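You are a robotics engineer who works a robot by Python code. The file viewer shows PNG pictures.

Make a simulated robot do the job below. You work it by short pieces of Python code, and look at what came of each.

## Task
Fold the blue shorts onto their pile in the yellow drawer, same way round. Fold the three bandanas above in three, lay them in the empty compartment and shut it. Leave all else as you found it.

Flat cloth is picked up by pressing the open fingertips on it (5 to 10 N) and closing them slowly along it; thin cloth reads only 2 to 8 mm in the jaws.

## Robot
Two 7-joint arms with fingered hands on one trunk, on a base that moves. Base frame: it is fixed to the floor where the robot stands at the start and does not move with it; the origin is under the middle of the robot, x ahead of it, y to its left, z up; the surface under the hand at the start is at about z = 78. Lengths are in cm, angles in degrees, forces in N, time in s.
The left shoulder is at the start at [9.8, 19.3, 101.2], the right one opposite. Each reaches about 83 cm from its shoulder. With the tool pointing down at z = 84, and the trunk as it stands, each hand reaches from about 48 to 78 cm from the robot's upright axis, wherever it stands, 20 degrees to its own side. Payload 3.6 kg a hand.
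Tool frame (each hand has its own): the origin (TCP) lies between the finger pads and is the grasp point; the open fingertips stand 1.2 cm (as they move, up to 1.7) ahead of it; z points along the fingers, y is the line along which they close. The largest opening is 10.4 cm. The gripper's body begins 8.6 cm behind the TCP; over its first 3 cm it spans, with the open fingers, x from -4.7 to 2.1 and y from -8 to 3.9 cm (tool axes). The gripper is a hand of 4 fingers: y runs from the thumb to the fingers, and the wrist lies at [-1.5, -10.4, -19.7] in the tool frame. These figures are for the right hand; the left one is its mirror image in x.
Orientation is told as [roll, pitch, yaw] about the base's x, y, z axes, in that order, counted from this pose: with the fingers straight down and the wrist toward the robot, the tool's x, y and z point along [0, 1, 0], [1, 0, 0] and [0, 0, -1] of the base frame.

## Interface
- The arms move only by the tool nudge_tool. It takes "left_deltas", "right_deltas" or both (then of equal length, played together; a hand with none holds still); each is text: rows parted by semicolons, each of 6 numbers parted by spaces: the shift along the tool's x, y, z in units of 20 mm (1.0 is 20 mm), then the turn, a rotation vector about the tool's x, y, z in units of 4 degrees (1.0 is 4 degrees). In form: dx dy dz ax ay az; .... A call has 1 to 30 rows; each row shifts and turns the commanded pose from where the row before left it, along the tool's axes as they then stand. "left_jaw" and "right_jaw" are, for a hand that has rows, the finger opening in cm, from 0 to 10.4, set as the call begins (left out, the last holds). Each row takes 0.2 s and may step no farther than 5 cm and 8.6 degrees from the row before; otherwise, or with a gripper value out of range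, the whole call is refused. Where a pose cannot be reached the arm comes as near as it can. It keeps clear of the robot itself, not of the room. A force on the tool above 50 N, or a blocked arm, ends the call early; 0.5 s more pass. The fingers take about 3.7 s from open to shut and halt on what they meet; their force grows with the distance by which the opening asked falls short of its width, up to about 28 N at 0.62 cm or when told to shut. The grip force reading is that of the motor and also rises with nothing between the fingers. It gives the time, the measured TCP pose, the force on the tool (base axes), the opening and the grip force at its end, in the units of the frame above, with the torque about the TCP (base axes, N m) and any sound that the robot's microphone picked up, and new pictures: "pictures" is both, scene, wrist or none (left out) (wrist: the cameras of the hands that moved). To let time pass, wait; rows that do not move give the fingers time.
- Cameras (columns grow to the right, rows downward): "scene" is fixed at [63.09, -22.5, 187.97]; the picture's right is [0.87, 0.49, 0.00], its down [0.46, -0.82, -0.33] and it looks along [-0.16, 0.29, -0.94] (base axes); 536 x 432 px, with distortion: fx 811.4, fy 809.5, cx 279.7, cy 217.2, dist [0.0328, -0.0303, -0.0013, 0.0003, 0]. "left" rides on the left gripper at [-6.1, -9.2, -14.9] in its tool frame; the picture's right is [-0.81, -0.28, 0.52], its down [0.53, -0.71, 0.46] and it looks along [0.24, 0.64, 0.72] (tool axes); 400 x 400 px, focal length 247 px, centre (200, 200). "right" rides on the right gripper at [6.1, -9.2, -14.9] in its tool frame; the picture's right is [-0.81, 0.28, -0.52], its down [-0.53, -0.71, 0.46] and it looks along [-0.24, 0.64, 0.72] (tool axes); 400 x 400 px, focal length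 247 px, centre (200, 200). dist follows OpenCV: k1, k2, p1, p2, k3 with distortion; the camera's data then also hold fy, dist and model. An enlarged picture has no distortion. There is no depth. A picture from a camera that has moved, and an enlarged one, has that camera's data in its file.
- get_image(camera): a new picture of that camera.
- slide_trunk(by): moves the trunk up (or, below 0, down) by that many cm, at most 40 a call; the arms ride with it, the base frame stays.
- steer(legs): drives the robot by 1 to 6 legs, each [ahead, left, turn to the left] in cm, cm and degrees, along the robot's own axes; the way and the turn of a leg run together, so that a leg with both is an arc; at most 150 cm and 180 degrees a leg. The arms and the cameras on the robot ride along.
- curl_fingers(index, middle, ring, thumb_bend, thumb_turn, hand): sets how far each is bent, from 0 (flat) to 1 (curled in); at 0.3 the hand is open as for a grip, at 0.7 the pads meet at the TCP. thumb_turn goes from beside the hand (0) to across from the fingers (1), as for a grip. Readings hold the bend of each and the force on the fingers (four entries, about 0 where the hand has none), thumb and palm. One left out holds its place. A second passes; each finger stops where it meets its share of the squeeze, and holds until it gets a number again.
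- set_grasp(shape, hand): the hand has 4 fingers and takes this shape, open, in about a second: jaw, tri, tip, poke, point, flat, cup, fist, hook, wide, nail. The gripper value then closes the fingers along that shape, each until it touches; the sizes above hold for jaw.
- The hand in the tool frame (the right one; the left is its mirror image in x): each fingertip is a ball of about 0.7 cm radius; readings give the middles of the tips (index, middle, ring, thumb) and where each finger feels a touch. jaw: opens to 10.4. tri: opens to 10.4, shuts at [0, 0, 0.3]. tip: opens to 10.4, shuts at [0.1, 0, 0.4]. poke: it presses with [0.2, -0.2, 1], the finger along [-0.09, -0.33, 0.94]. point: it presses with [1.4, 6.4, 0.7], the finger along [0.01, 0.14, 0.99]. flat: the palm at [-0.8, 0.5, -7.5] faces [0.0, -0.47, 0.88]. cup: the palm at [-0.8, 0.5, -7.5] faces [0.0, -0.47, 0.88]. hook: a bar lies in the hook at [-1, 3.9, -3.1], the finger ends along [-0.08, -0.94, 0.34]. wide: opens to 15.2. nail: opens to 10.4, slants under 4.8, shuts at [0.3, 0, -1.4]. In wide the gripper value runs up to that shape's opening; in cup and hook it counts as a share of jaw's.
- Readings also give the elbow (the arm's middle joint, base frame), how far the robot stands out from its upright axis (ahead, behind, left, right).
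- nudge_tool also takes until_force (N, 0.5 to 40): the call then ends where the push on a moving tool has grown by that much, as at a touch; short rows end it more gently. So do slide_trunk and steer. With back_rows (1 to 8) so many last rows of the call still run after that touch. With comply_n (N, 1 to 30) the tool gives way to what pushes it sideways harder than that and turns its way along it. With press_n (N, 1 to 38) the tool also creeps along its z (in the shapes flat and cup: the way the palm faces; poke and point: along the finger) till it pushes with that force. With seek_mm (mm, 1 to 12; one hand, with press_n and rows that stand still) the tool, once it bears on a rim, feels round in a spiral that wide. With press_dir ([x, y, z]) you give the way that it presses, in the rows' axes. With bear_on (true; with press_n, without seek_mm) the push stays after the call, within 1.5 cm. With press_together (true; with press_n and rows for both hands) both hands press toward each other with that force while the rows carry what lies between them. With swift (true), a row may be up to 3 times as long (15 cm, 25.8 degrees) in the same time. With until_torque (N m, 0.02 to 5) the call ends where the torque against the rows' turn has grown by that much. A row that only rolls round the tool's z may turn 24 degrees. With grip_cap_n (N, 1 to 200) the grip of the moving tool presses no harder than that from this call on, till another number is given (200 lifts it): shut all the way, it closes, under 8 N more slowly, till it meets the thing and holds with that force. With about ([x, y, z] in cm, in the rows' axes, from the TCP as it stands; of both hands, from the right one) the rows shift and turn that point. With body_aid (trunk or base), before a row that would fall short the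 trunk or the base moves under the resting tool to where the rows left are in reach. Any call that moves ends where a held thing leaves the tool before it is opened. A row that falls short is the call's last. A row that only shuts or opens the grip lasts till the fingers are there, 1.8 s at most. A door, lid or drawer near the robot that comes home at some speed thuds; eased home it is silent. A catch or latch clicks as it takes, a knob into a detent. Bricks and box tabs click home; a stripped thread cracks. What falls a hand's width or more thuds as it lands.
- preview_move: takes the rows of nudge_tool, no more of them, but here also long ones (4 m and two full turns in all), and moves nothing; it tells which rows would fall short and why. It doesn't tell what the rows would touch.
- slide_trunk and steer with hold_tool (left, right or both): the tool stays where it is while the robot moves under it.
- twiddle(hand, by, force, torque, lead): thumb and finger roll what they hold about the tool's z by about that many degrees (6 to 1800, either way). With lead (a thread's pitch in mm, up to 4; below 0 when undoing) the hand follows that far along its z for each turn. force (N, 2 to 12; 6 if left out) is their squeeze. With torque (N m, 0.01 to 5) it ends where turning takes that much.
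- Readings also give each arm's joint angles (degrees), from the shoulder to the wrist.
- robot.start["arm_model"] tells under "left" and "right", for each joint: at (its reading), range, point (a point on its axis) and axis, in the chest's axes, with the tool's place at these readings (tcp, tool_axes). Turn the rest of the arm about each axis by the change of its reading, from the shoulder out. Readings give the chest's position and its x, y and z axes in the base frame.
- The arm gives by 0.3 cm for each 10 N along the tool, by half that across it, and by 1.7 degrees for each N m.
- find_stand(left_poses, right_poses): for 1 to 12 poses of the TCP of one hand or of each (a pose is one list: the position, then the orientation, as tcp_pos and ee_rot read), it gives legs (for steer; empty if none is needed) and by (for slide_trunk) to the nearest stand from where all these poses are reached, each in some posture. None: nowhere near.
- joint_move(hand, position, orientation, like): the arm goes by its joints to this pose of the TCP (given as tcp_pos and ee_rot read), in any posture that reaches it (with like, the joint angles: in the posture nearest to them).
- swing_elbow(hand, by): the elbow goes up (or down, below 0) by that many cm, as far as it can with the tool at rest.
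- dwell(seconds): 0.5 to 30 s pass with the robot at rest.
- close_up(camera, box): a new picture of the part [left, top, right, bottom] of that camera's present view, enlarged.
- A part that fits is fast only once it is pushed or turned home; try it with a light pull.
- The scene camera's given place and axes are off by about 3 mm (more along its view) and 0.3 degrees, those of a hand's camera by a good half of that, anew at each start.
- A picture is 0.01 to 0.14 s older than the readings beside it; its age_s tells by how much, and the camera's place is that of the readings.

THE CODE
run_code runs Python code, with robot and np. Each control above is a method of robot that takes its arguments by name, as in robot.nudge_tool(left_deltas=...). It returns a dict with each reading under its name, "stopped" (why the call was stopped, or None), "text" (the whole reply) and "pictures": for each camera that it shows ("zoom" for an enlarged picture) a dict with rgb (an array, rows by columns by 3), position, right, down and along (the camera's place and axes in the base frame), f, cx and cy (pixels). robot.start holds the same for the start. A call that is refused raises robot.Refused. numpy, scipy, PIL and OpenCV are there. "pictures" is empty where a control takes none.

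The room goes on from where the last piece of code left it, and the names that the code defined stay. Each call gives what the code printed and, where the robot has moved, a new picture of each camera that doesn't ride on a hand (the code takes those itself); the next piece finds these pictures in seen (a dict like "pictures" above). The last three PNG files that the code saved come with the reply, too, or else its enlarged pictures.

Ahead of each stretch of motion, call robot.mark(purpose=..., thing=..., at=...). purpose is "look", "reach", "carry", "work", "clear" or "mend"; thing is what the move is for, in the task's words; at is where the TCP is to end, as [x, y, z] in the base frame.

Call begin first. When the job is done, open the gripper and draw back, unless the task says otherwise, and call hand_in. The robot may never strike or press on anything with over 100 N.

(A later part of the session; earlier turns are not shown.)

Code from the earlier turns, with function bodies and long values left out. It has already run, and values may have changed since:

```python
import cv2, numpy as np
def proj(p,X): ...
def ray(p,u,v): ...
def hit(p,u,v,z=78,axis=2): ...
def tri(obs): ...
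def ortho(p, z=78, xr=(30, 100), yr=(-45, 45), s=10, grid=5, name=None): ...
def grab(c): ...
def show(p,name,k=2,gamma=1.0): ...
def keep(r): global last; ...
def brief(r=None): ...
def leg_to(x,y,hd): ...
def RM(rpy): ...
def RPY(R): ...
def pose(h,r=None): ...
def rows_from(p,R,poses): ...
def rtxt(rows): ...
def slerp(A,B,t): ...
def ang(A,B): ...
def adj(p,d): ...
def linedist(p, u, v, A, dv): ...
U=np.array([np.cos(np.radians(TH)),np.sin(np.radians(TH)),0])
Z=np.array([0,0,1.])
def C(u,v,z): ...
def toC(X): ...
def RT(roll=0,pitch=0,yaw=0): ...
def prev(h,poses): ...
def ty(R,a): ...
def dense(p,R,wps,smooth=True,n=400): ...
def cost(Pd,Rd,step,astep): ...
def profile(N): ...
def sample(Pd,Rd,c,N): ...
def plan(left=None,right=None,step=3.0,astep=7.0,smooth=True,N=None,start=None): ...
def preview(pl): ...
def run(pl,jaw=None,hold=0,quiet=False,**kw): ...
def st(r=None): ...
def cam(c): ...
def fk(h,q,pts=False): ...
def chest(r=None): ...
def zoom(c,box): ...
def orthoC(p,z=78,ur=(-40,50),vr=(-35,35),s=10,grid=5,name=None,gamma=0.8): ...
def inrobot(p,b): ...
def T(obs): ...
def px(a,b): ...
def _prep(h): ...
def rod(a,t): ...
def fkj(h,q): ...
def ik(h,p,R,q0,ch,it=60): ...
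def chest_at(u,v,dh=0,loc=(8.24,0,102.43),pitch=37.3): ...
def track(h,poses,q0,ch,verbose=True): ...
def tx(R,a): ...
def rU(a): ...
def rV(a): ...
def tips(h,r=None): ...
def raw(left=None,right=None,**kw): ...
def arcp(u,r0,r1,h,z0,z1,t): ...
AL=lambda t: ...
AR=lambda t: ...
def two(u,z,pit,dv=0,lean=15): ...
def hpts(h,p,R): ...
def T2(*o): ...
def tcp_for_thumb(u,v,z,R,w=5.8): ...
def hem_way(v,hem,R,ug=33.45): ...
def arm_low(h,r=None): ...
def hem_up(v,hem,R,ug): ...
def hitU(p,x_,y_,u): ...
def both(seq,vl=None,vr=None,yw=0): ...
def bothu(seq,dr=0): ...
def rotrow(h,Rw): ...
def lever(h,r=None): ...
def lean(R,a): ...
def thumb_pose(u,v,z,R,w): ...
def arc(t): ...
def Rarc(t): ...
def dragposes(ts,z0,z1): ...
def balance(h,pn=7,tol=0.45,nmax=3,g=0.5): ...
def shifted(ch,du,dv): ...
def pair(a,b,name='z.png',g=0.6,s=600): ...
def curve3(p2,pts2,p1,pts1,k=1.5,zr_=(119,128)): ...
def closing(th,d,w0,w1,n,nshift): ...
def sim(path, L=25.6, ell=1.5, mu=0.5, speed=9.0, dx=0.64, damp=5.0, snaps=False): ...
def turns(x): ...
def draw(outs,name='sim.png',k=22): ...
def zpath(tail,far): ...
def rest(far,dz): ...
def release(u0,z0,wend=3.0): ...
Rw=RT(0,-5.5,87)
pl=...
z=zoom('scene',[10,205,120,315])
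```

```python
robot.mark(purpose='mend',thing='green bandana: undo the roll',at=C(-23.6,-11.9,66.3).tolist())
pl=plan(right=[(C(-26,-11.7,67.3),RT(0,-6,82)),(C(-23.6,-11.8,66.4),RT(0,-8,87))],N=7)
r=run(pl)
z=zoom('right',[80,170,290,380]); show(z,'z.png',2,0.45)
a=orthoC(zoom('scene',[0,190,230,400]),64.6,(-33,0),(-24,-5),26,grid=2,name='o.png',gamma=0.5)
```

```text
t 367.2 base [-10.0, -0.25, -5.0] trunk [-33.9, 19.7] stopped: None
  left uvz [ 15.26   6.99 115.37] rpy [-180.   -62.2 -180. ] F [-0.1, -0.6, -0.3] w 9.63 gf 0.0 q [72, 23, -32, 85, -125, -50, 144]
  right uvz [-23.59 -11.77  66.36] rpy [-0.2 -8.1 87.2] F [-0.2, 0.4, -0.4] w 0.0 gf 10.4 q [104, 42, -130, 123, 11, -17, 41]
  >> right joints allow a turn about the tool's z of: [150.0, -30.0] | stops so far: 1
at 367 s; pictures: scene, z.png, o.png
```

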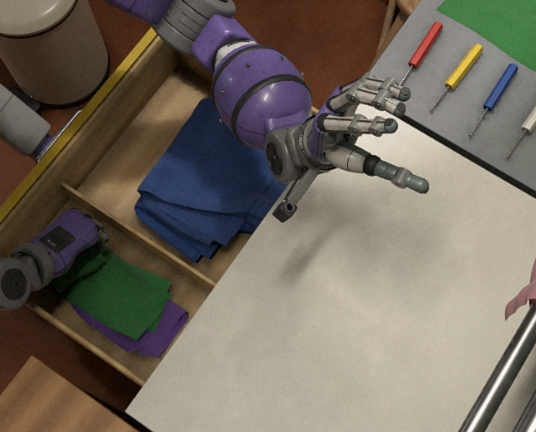

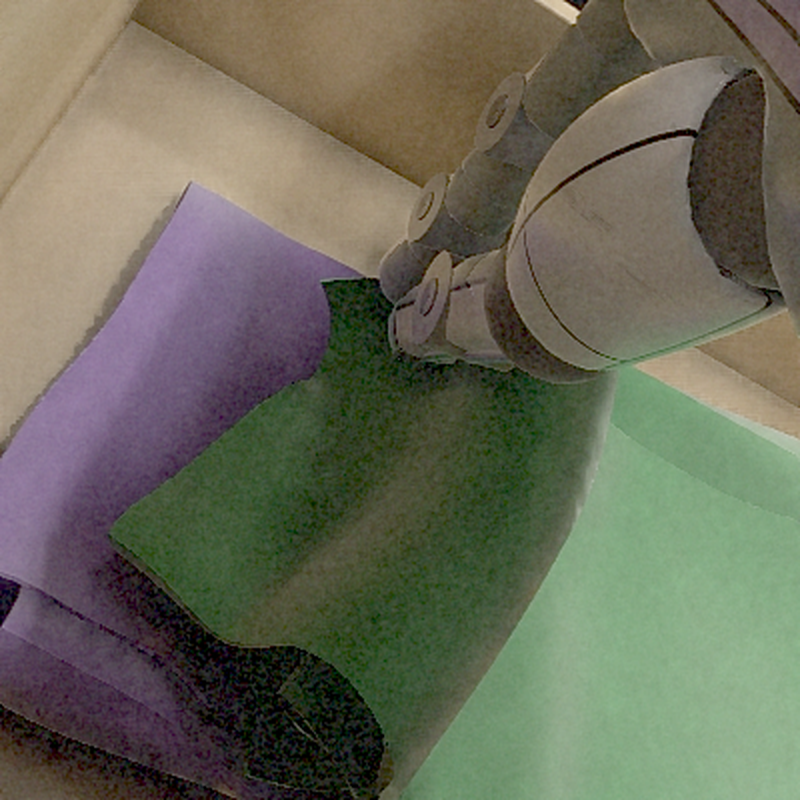

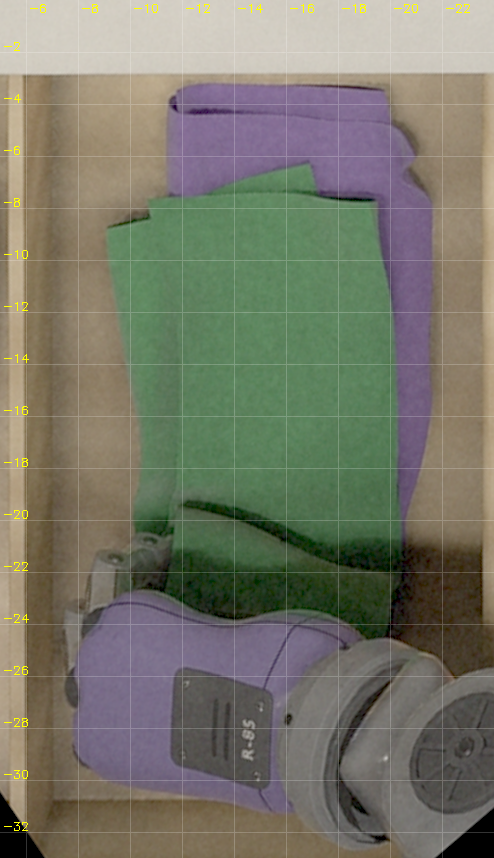

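```python
robot.mark(purpose='mend',thing='green bandana: regrip to lay it again',at=C(-20.6,-15,70).tolist())
Rw=RT(0,-8,87)
r=run({'right':[(C(-23.6,-11.9,66.4),Rw),(C(-23.6,-12.2,66.5),Rw),(C(-23.6,-12.45,66.7),Rw),(C(-23.6,-12.6,67.3),Rw),(C(-23.6,-12.7,68.3),Rw),(C(-23.5,-12.9,69.5),RT(0,-7,84))]},jaw={'right':2.4},quiet=True)
pl=plan(right=[(C(-22,-14.2,70.8),RT(0,-3,42)),(C(-20.6,-15,70.0),RT(-1,-1,0))],step=2.5,astep=7.8)
t=preview(pl);print(t)
if 'every row' in t:
    r=run(pl,jaw={'right':7.0})
    Gv=zoom('right',[60,150,290,380]); show(Gv,'z.png',2,0.45)
    a=orthoC(Gv,64.4,(-31,-8),(-22,-6),36,grid=1,name='o.png',gamma=0.45)
    z=zoom('scene',[0,190,230,400]); show(z,'z2.png',1.5,0.5)
```

```text
>> right joints allow a turn about the tool's z of: [140.0, -20.0] | stops so far: 1
every row is in reach
t 372.0 base [-10.0, -0.25, -5.0] trunk [-33.9, 19.7] stopped: None
  left uvz [ 15.24   6.99 115.38] rpy [-180.   -62.2 -180. ] F [-0.1, -0.6, -0.3] w 9.63 gf 0.0 q [72, 23, -32, 85, -125, -50, 144]
  right uvz [-20.68 -14.98  69.98] rpy [-1.  -0.9 -0.5] F [0.2, 0.1, 0.0] w 7.06 gf 0.0 q [72, 35, -100, 137, -3, -103, 97]
  >> right joints allow a turn about the tool's z of: [50.0, -100.0] | stops so far: 1
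at 372 s; pictures: scene, z.png, o.png, z2.png
```

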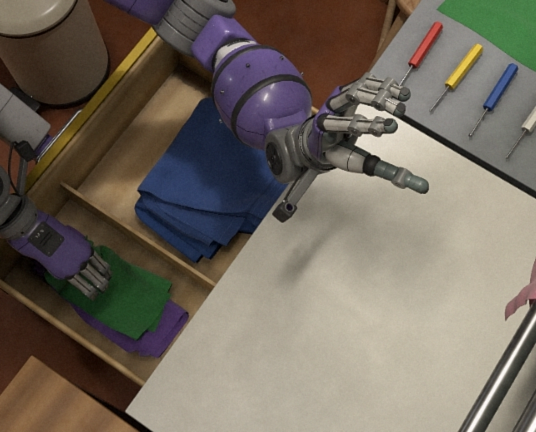

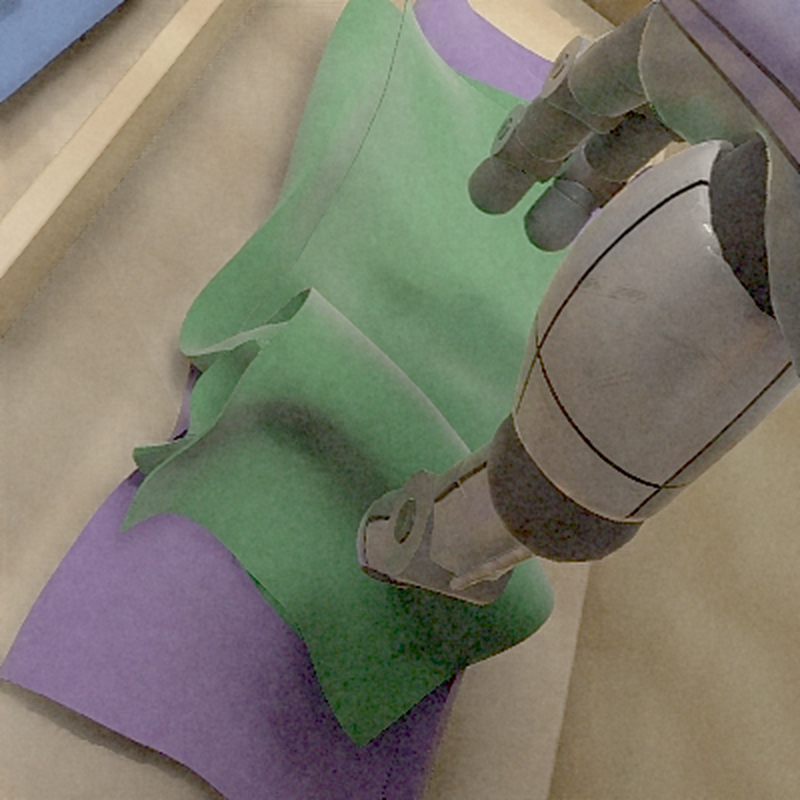

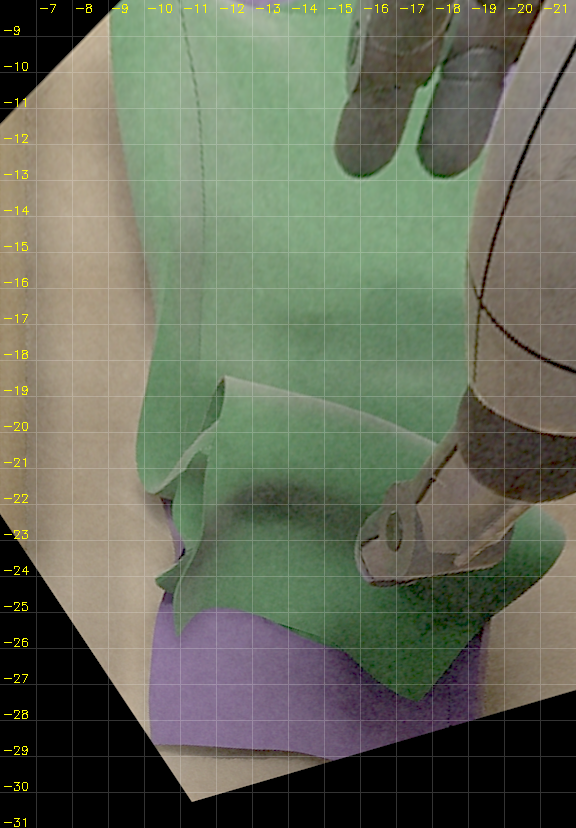

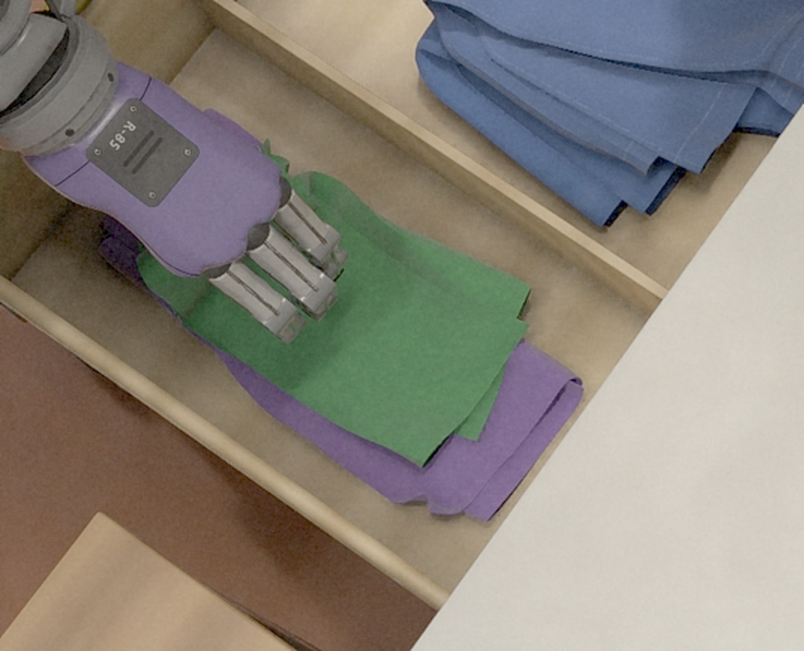

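```python
Rq=RT(-1,0.4,0)
robot.mark(purpose='mend',thing='purple and green bandanas: slide the stack aside',at=C(-21.6,-17.3,64.7).tolist())
r=run(plan(right=[(C(-21.6,-14.8,65.0),Rq)],N=5),quiet=True)
r=raw(right=[np.zeros(6)]*5,press_n=5)
print(tips('right'),lever('right'))
r=raw(right=[np.array([x,0,0,0,0,0.]) for x in (-0.12,-0.25,-0.3,-0.3,-0.2,-0.08)],press_n=4)
print(tips('right'),lever('right'))
Gv=zoom('right',[60,150,290,380]); show(Gv,'z.png',2,0.45)
a=orthoC(zoom('scene',[0,190,230,400]),64.2,(-33,0),(-24,-5),26,grid=2,name='o.png',gamma=0.5)
```

```text
>> right joints allow a turn about the tool's z of: [30.0, -100.0] | stops so far: 1
t 374.9 base [-10.0, -0.25, -5.0] trunk [-33.9, 19.7] stopped: None
  left uvz [ 15.23   6.98 115.38] rpy [180.  -62.2 180. ] F [0.1, -0.5, -0.3] w 9.63 gf 0.1 q [72, 23, -32, 85, -125, -50, 144]
  right uvz [-21.54 -14.82  64.56] rpy [-1.2 -0.1  0.1] F [-0.5, -0.3, 3.3] w 6.9 gf 0.1 q [69, 34, -104, 128, -8, -95, 100]
[[-17.36 -14.31  64.27]
 [-17.34 -15.86  64.26]
 [-17.29 -17.61  64.65]
 [-25.87 -14.79  64.25]] (5.58, 3.3)
t 376.6 base [-10.0, -0.25, -5.0] trunk [-33.9, 19.7] stopped: None
  left uvz [ 15.24   7.   115.38] rpy [180.  -62.2 180. ] F [0.0, -0.7, -0.3] w 9.63 gf 0.1 q [72, 23, -32, 85, -125, -50, 144]
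  right uvz [-21.47 -17.22  64.57] rpy [-1.1 -0.2  0.3] F [0.1, 1.3, 3.6] w 6.86 gf 0.2 q [69, 39, -104, 130, -9, -92, 100]
[[-17.4  -16.64  64.29]
 [-17.26 -18.24  64.27]
 [-17.22 -19.98  64.66]
 [-25.8  -17.2   64.25]] (4.79, 3.6)
at 377 s; pictures: scene, z.png, o.png
```

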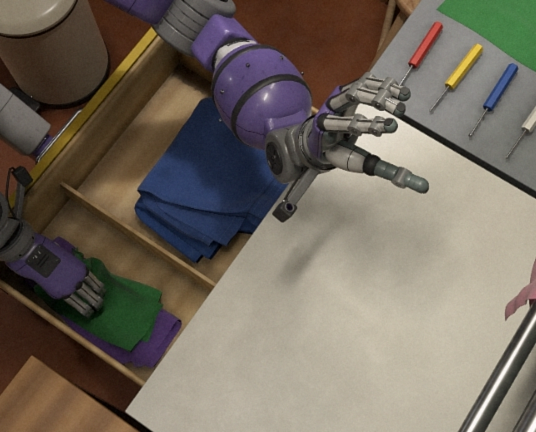

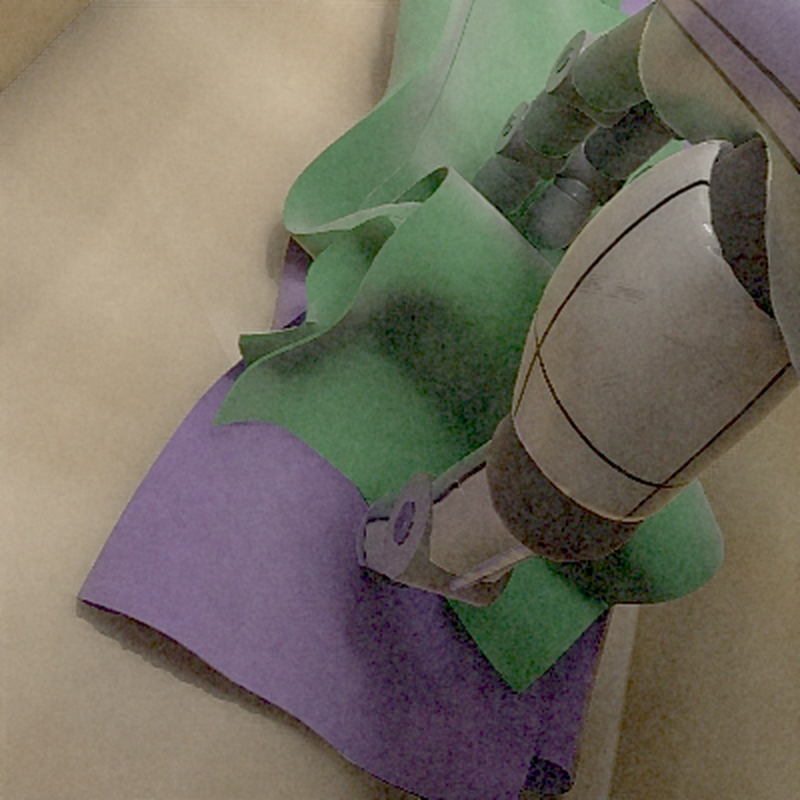

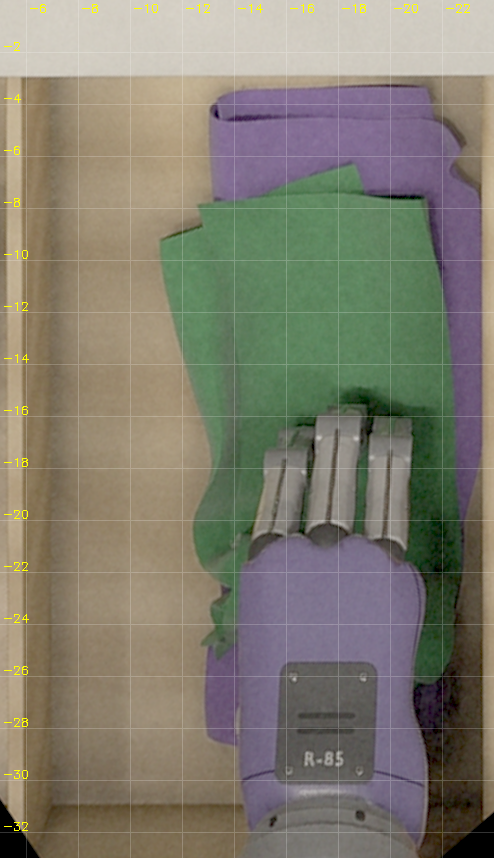

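```python
robot.mark(purpose='mend',thing='green bandana: lay it again',at=C(-21.7,-17.2,65.3).tolist())
Rq=RT(-1,-0.5,0)
r=run({'right':[(C(-21.5,-17.2,65.0),Rq),(C(-21.6,-17.2,65.3),Rq)]},quiet=True)
r=raw(right=[np.zeros(6)]*13,right_jaw=0)
print(tips('right'))
z=zoom('right',[60,150,290,380]); show(z,'z0.png',1.4,0.45)
p,R=pose('right')
r=run({'right':[(p+dz*Z+du*U,R) for dz,du in ((0.6,0),(1.5,0.1),(2.7,0.4),(4,0.9))]})
z=zoom('right',[60,150,290,380]); show(z,'z.png',2,0.45)
z=zoom('scene',[0,190,230,400]); show(z,'z2.png',1.3,0.5)
```

```text
>> right joints allow a turn about the tool's z of: [30.0, -90.0] | stops so far: 1
t 383.3 base [-10.0, -0.25, -5.0] trunk [-34.0, 19.7] stopped: None
  left uvz [ 15.24   6.98 115.38] rpy [180.  -62.2 180. ] F [-0.2, -0.6, -0.4] w 9.63 gf 0.1 q [72, 23, -32, 85, -125, -50, 144]
  right uvz [-21.67 -17.32  65.16] rpy [-1.2  0.2  0.2] F [0.1, -0.1, 1.6] w 0.0 gf 9.7 q [69, 40, -103, 131, -8, -93, 99]
[[-21.34 -16.82  64.74]
 [-21.45 -18.55  64.63]
 [-21.64 -20.11  65.09]
 [-23.11 -17.39  64.82]]
t 384.6 base [-10.0, -0.25, -5.0] trunk [-34.0, 19.7] stopped: None
  left uvz [ 15.26   6.98 115.34] rpy [180.  -62.2 180. ] F [0.0, -0.6, -0.4] w 9.63 gf 0.0 q [72, 23, -32, 85, -125, -50, 144]
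  right uvz [-20.79 -17.36  69.13] rpy [-1.2  0.2  0.2] F [-0.5, -0.2, -0.4] w 0.0 gf 10.2 q [72, 40, -100, 138, -4, -98, 96]
  >> right joints allow a turn about the tool's z of: [20.0, -90.0] | stops so far: 1
at 385 s; pictures: scene, z0.png, z.png, z2.png
```

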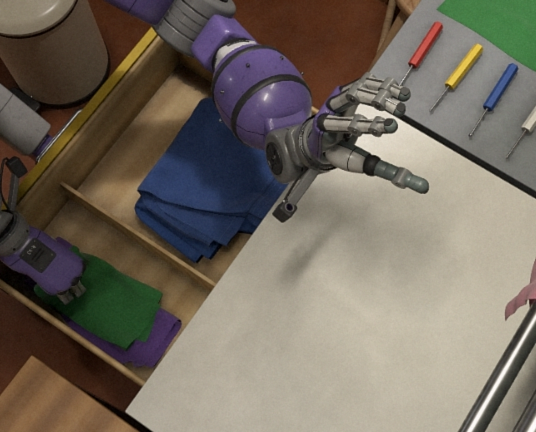

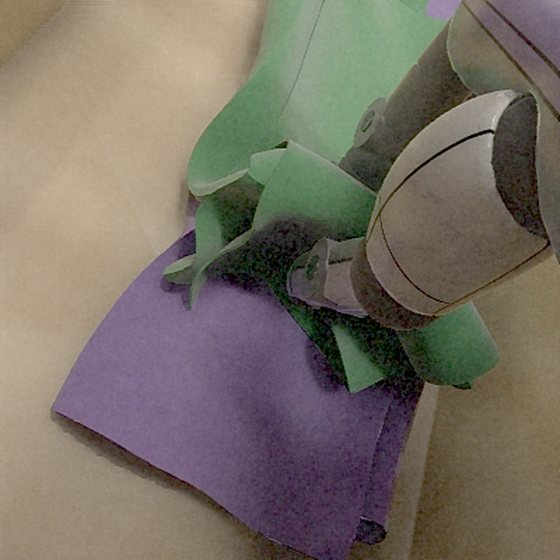

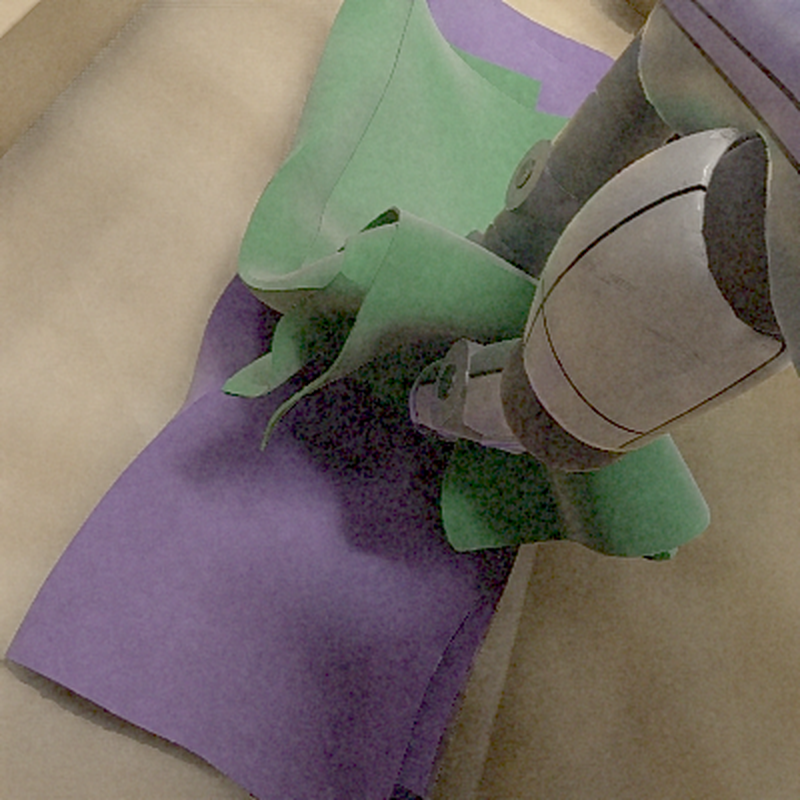

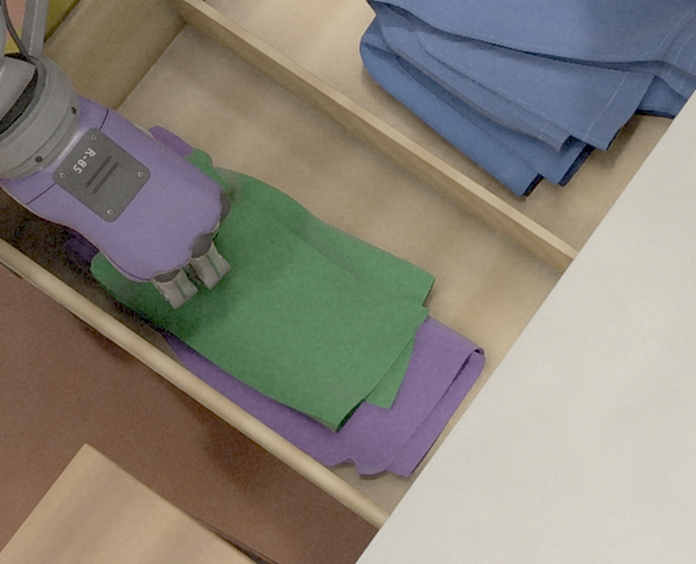

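```python
vg=-12.5
way=[(C(-15,-17.2,76),RT(0,-3,0)),(C(-8.5,-16,82.5),RT(0,-6,0)),(C(-4.6,-13.3,83),RT(0,-7,0)),(C(-3.3,vg,81.3),RT(0,-7,0))]
pl=plan(right=way,step=1.9,astep=6)
t=preview(pl);print(t)
if 'every row' in t:
    r=run(pl)
    z=zoom('right',[60,150,290,380]); show(z,'z.png',2,0.5)
    z=zoom('scene',[60,200,260,400]); show(z,'z2.png',1.3,0.5)
```

```text
every row is in reach
t 388.6 base [-10.0, -0.25, -5.0] trunk [-34.0, 19.7] stopped: None
  left uvz [ 15.25   6.98 115.37] rpy [180.  -62.2 180. ] F [0.0, -0.9, -0.3] w 9.63 gf 0.2 q [72, 23, -32, 85, -125, -50, 144]
  right uvz [ -3.25 -12.57  81.39] rpy [ 0.2 -7.  -0.2] F [-0.2, 0.1, -0.3] w 0.0 gf 10.2 q [92, 31, -81, 124, 20, -95, 84]
  >> right joints allow a turn about the tool's z of: [80.0, -250.0] | stops so far: 1
at 389 s; pictures: scene, z.png, z2.png
```

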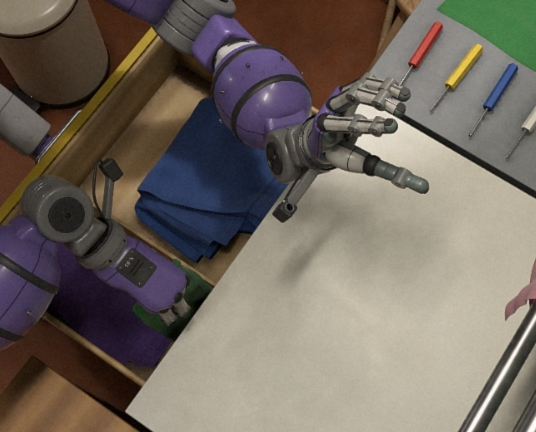

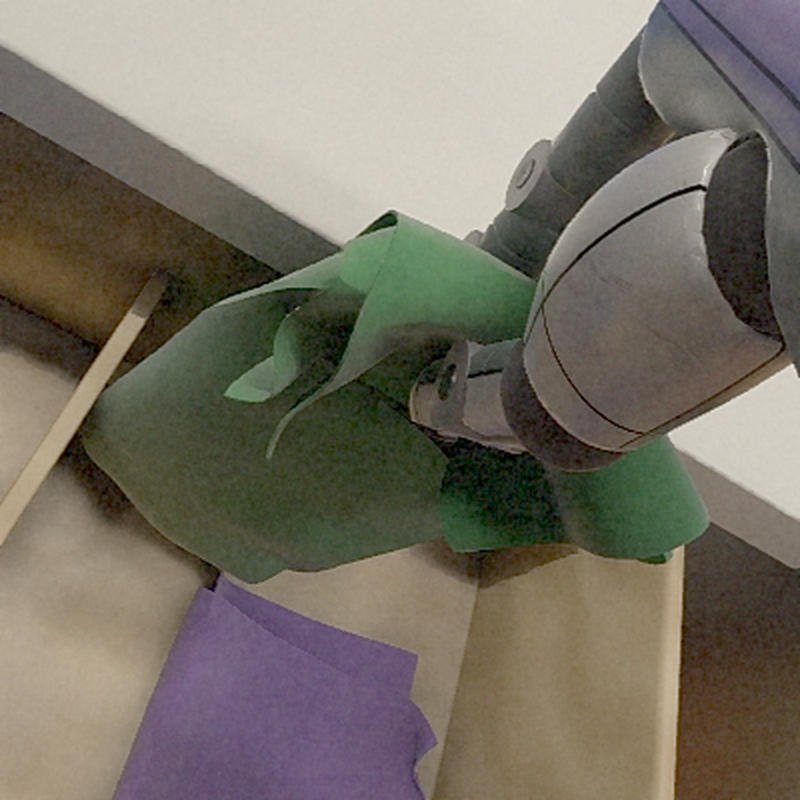

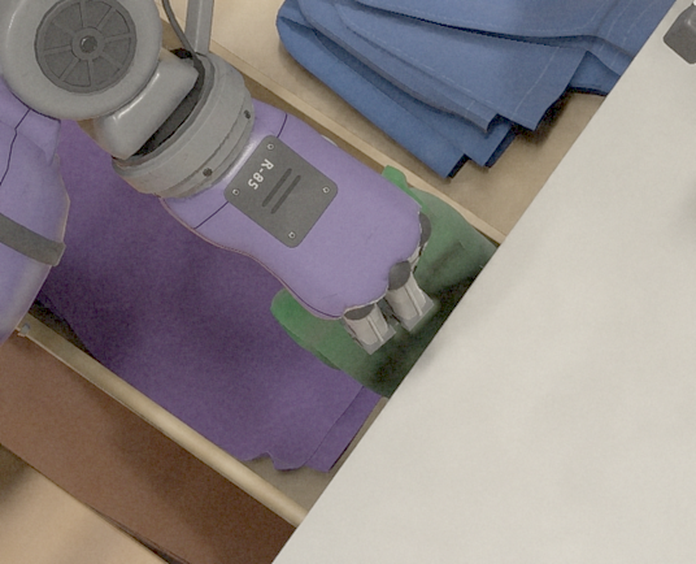

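```python
way=[(C(-5.4,vg,80.0),RT(0,-6.5,0)),(C(-9,vg,76.8),RT(0,-6,0)),(C(-13.5,vg,72.4),RT(0,-4,0)),(C(-18.3,vg,68.4),RT(0,-2,0))]
pl=plan(right=way,step=1.7,astep=6)
r=run(pl)
z=zoom('right',[60,150,290,380]); show(z,'z.png',2,0.5)
a=orthoC(zoom('scene',[0,190,230,400]),64.2,(-33,0),(-24,-5),26,grid=2,name='o.png',gamma=0.5)
```

```text
t 392.5 base [-10.0, -0.25, -5.0] trunk [-34.0, 19.7] stopped: None
  left uvz [ 15.25   6.99 115.38] rpy [180.  -62.2 180. ] F [-0.2, -0.6, 0.0] w 9.63 gf 0.2 q [72, 23, -32, 85, -125, -50, 144]
  right uvz [-18.28 -12.46  68.3 ] rpy [ 0.1 -2.1 -0.2] F [0.3, -0.1, 0.1] w 0.0 gf 9.7 q [73, 31, -100, 129, -3, -98, 98]
  >> right joints allow a turn about the tool's z of: [70.0, -100.0] | stops so far: 1
at 393 s; pictures: scene, z.png, o.png
```

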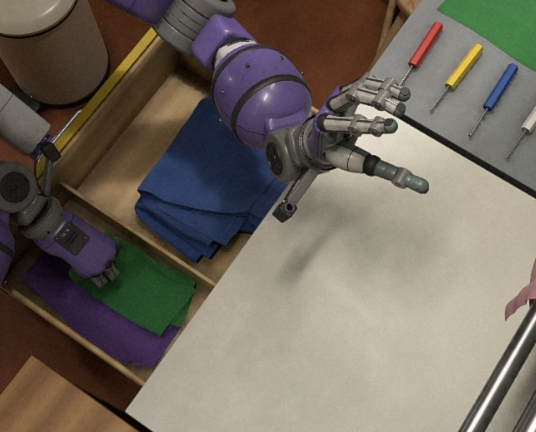

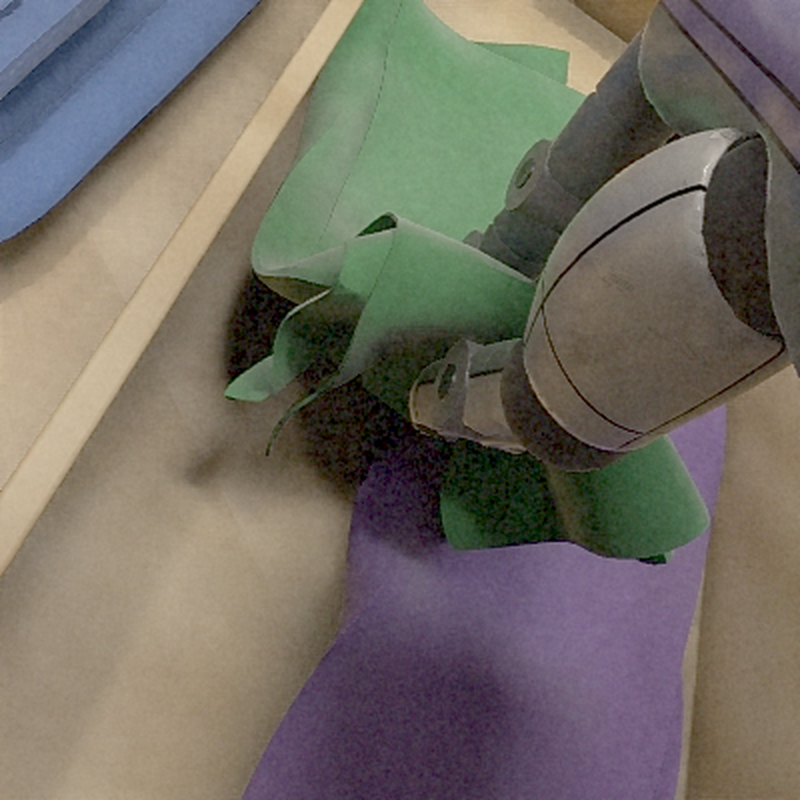

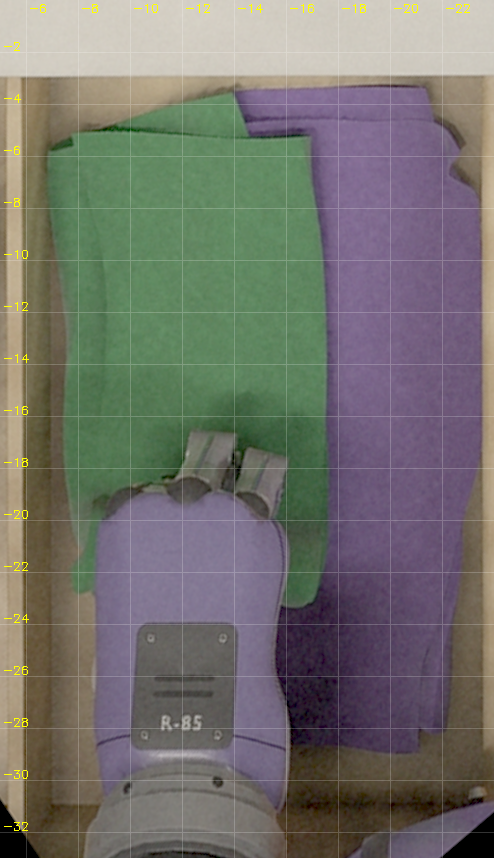

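```python
pl=plan(right=[(C(-18.1,vg+0.2,66.6),RT(0,2,0)),(C(-17.3,vg+0.4,65.0),RT(0,6,0))],N=5)
print(preview(pl))
r=run(pl,quiet=True,until_force=3)
p,R=pose('right');print(toC(p))
ps_=[(C(-17.3-d,vg+0.4,65.0+dz),RT(0,pt,0)) for d,dz,pt in ((0.05,0,6),(0.3,0.05,5),(0.55,0.1,4),(0.85,0.15,3),(1.1,0.2,2),(1.4,0.25,1),(1.7,0.3,0),(1.95,0.3,-1),(2.1,0.3,-1.5),(2.1,0.3,-2))]
r=run({'right':ps_},jaw={'right':5.2})
print(tips('right'))
z=zoom('right',[60,150,290,380]); show(z,'z.png',2,0.45)
a=orthoC(z,63.6,(-31,-8),(-20,-5),36,grid=1,name='o.png',gamma=0.45)
```

```text
every row is in reach
  >> right joints allow a turn about the tool's z of: [70.0, -90.0] | stops so far: 1
[-17.32185664 -12.16021721  65.12      ]
t 396.8 base [-10.0, -0.25, -5.0] trunk [-34.0, 19.7] stopped: None
  left uvz [ 15.25   6.98 115.38] rpy [180.  -62.2 180. ] F [-0.1, -0.8, -0.1] w 9.63 gf 0.0 q [72, 23, -32, 85, -125, -50, 144]
  right uvz [-19.44 -12.12  65.24] rpy [-0.4 -1.6  0. ] F [0.1, 0.0, -0.3] w 5.23 gf 0.2 q [70, 30, -102, 124, -6, -96, 99]
  >> right joints allow a turn about the tool's z of: [30.0, -100.0] | stops so far: 1
[[-16.09 -11.51  64.98]
 [-16.1  -13.3   65.01]
 [-16.08 -14.72  65.35]
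 [-22.83 -12.14  64.83]]
at 397 s; pictures: scene, z.png, o.png
```

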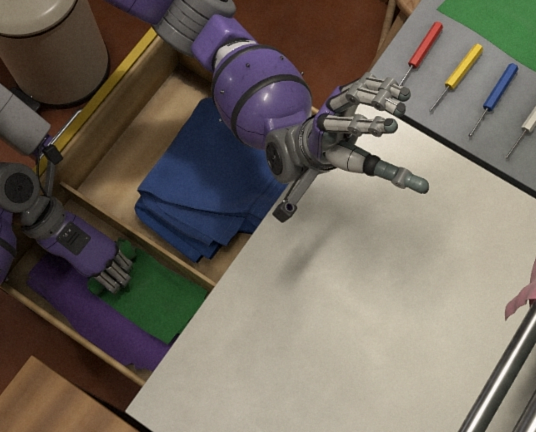

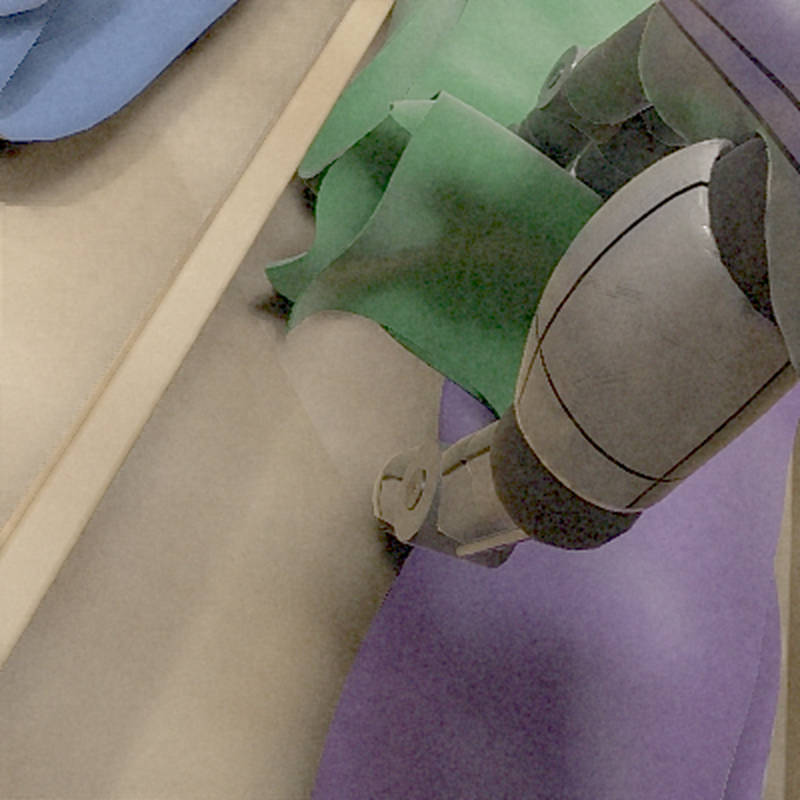

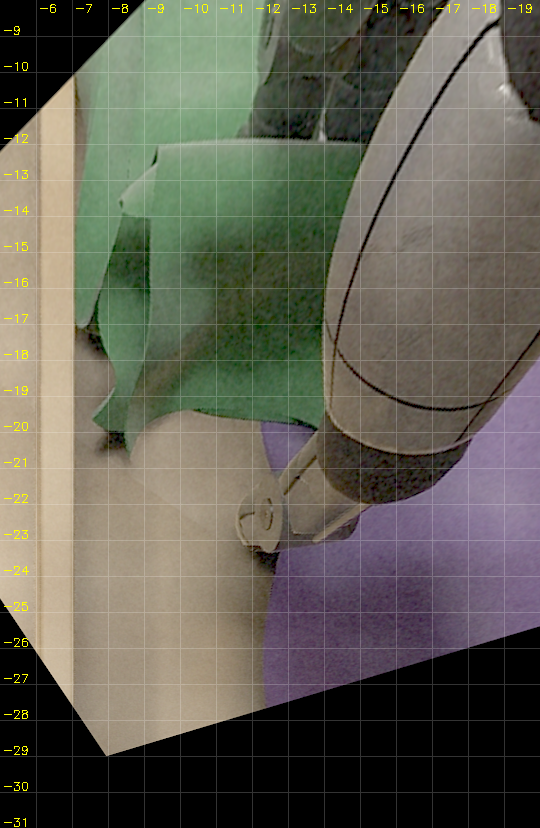

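```python
robot.mark(purpose='work',thing='green bandana: pull the ridge flat',at=C(-24,-11,64.6).tolist())
Rq=RT(0,-9,0)
p1,_=thumb_pose(-18.55,-10.9,64.55,Rq,3.0)
pl=plan(right=[(C(-18.6,-11.6,66.9),RT(0,-6,0)),(p1+2.3*Z-0.2*U,Rq),(p1+1.2*Z-0.1*U,Rq)],N=8)
r=run(pl,jaw={'right':3.0})
print(tips('right'))
z=zoom('right',[60,150,290,380]); show(z,'z.png',2,0.45)
a=orthoC(z,63.6,(-31,-8),(-20,-5),36,grid=1,name='o.png',gamma=0.45)
```

```text
t 398.9 base [-10.0, -0.25, -5.0] trunk [-34.0, 19.7] stopped: None
  left uvz [ 15.25   6.98 115.38] rpy [180.  -62.2 180. ] F [-0.1, -0.7, 0.0] w 9.63 gf 0.1 q [72, 23, -32, 85, -125, -50, 144]
  right uvz [-16.42 -10.87  66.38] rpy [ 0.  -9.2  0. ] F [0.0, 0.1, -0.2] w 2.65 gf 0.1 q [72, 27, -102, 122, -12, -96, 100]
  >> right joints allow a turn about the tool's z of: [80.0, -110.0] | stops so far: 1
[[-14.21 -10.23  66.31]
 [-14.17 -11.99  66.26]
 [-14.22 -13.58  66.55]
 [-18.56 -10.89  65.75]]
at 399 s; pictures: scene, z.png, o.png
```

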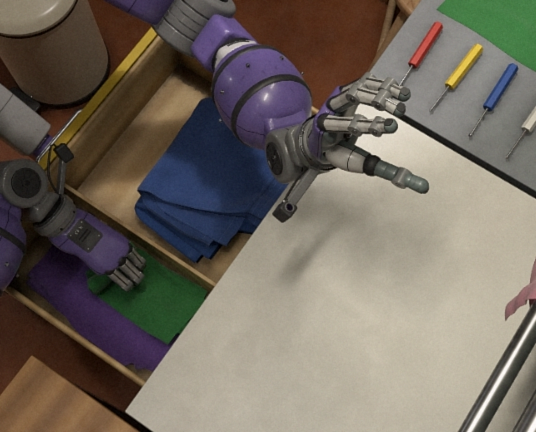

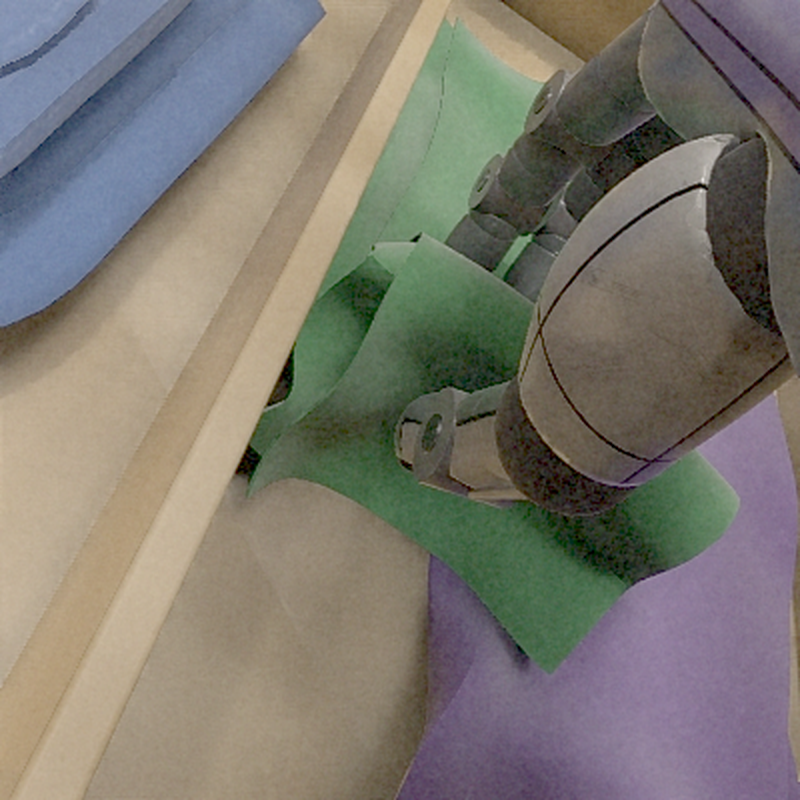

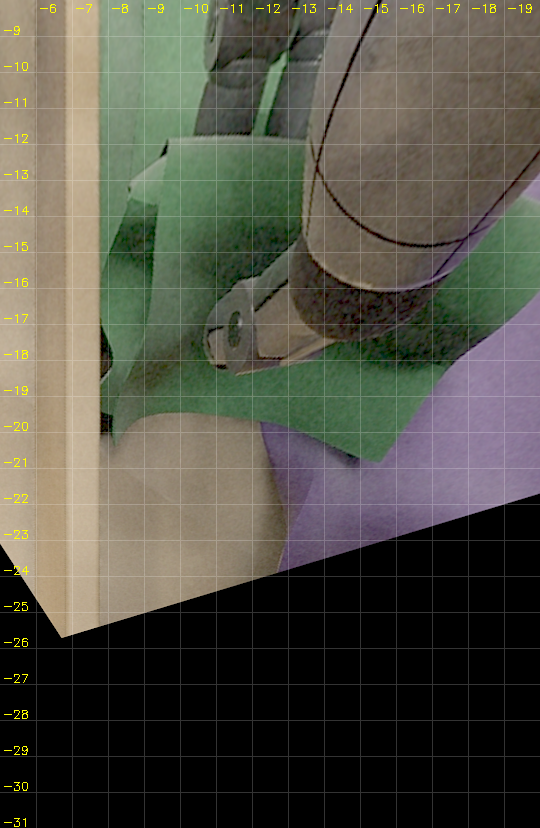

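```python
p,R=pose('right')
r=run({'right':[(p-0.6*Z,R),(p-1.2*Z,R),(p-1.45*Z,R)]},quiet=True)
r=raw(right=[np.zeros(6)]*5,press_n=4)
t0_=tips('right')[3];print(tips('right'),lever('right'))
ps_=[]
for k in range(1,11):
    f=k/10;w_=min(8.2,2.8+0.56*k)
    ps_.append(thumb_pose(t0_[0]-8.2*f,t0_[1],t0_[2],RT(0,-9+2.5*f,0),w_))
r=run({'right':ps_},jaw={'right':8.2},press_n=4,hold=1)
print(tips('right'),lever('right'))
z=zoom('right',[60,130,310,380]); show(z,'z.png',2,0.45)
a=orthoC(zoom('scene',[0,190,230,400]),64.2,(-33,0),(-24,-5),26,grid=2,name='o.png',gamma=0.5)
```

```text
>> right joints allow a turn about the tool's z of: [80.0, -110.0] | stops so far: 1
t 401.3 base [-10.0, -0.25, -5.0] trunk [-34.0, 19.7] stopped: None
  left uvz [ 15.22   6.99 115.39] rpy [180.  -62.2 180. ] F [0.0, -0.7, -0.1] w 9.63 gf 0.2 q [72, 23, -32, 84, -126, -50, 144]
  right uvz [-16.46 -10.81  64.88] rpy [ 0.1 -9.  -0.1] F [-0.6, 0.7, 5.9] w 2.89 gf 0.0 q [71, 27, -104, 119, -13, -94, 102]
[[-14.24 -10.17  64.81]
 [-14.2  -11.93  64.75]
 [-14.26 -13.52  65.04]
 [-18.6  -10.82  64.26]] (-2.35, 5.9)
t 404.0 base [-10.0, -0.25, -5.0] trunk [-34.0, 19.7] stopped: None
  left uvz [ 15.24   6.98 115.38] rpy [180.  -62.2 180. ] F [0.0, -1.0, -0.2] w 9.63 gf 0.0 q [72, 23, -32, 85, -125, -50, 144]
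  right uvz [-21.93 -10.84  64.91] rpy [ 0.2 -6.5  0.2] F [0.3, -0.4, 4.7] w 8.03 gf 0.0 q [66, 27, -106, 124, -17, -100, 101]
  >> right joints allow a turn about the tool's z of: [70.0, -110.0] | stops so far: 1
[[-17.13 -10.26  65.04]
 [-17.12 -11.9   65.05]
 [-17.03 -13.55  65.38]
 [-26.8  -10.82  64.06]] (-4.24, 4.7)
at 404 s; pictures: scene, z.png, o.png
```

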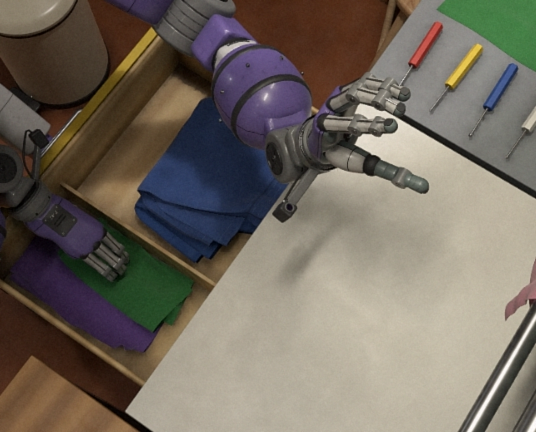

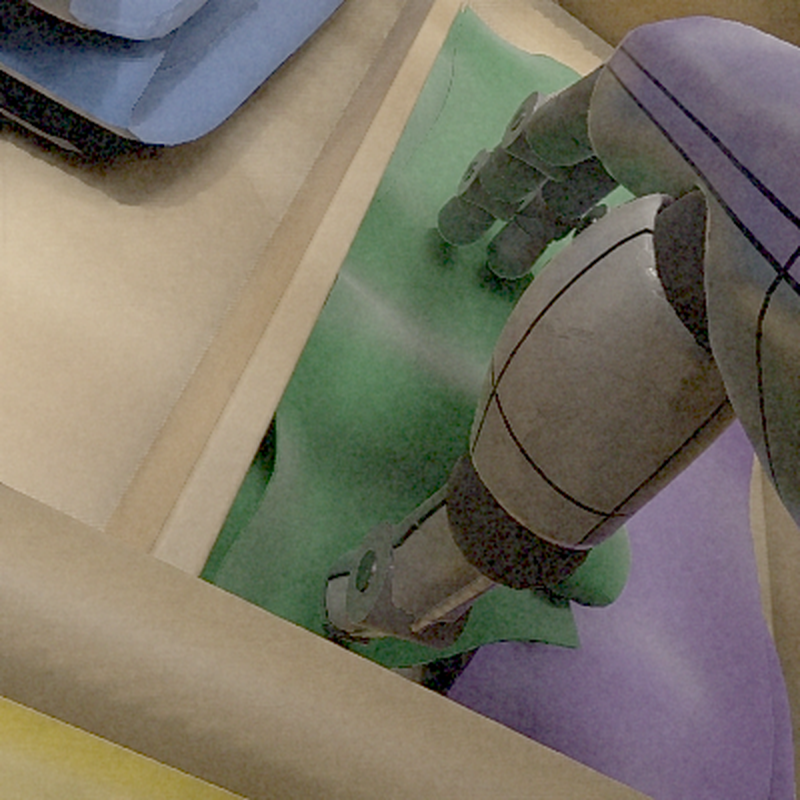

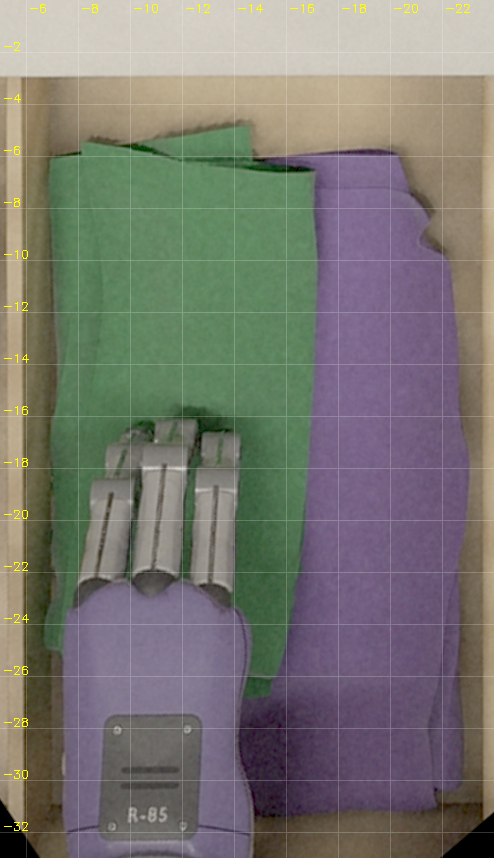

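```python
t0_=tips('right')[3]
ps_=[thumb_pose(t0_[0],t0_[1],t0_[2],RT(-2,pt,0),8.1) for pt in (-4.5,-2.2,-0.6)]
r=run({'right':ps_},press_n=5,hold=1,quiet=True)
print(tips('right'),lever('right'))
balance('right',pn=5,g=0.4,tol=0.6)
r=raw(right=[np.array([0,0.14,0,0,0,0.])]*4+[np.zeros(6)],right_jaw=10.4,press_n=5)
print(tips('right'),lever('right'))
z=zoom('right',[60,130,310,380]); show(z,'z.png',2,0.45)
a=orthoC(zoom('scene',[0,190,230,400]),64.2,(-33,0),(-24,-5),26,grid=2,name='o.png',gamma=0.5)
```

```text
>> right joints allow a turn about the tool's z of: [60.0, -100.0] | stops so far: 1
[[-17.2  -10.3   64.09]
 [-17.19 -11.94  64.17]
 [-17.08 -13.57  64.55]
 [-26.85 -10.84  64.04]] (4.93, 1.7)
  bal [-2.2 -0.9 -0. ] (-2.33, 6.3) [64.07 64.16 64.54 64.01]
t 407.6 base [-10.0, -0.25, -5.0] trunk [-34.0, 19.7] stopped: None
  left uvz [ 15.23   6.98 115.39] rpy [180.  -62.2 180. ] F [0.0, -0.8, -0.3] w 9.63 gf 0.0 q [72, 23, -32, 84, -125, -50, 144]
  right uvz [-20.81 -10.85  64.27] rpy [-2.1 -1.2  0. ] F [-0.2, 0.3, 5.2] w 9.48 gf 0.1 q [67, 26, -101, 122, -8, -98, 98]
[[-14.95 -10.28  64.07]
 [-14.78 -11.95  64.13]
 [-14.8  -13.54  64.5 ]
 [-26.89 -10.85  63.99]] (-1.04, 5.2)
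at 409 s; pictures: scene, z.png, o.png
```

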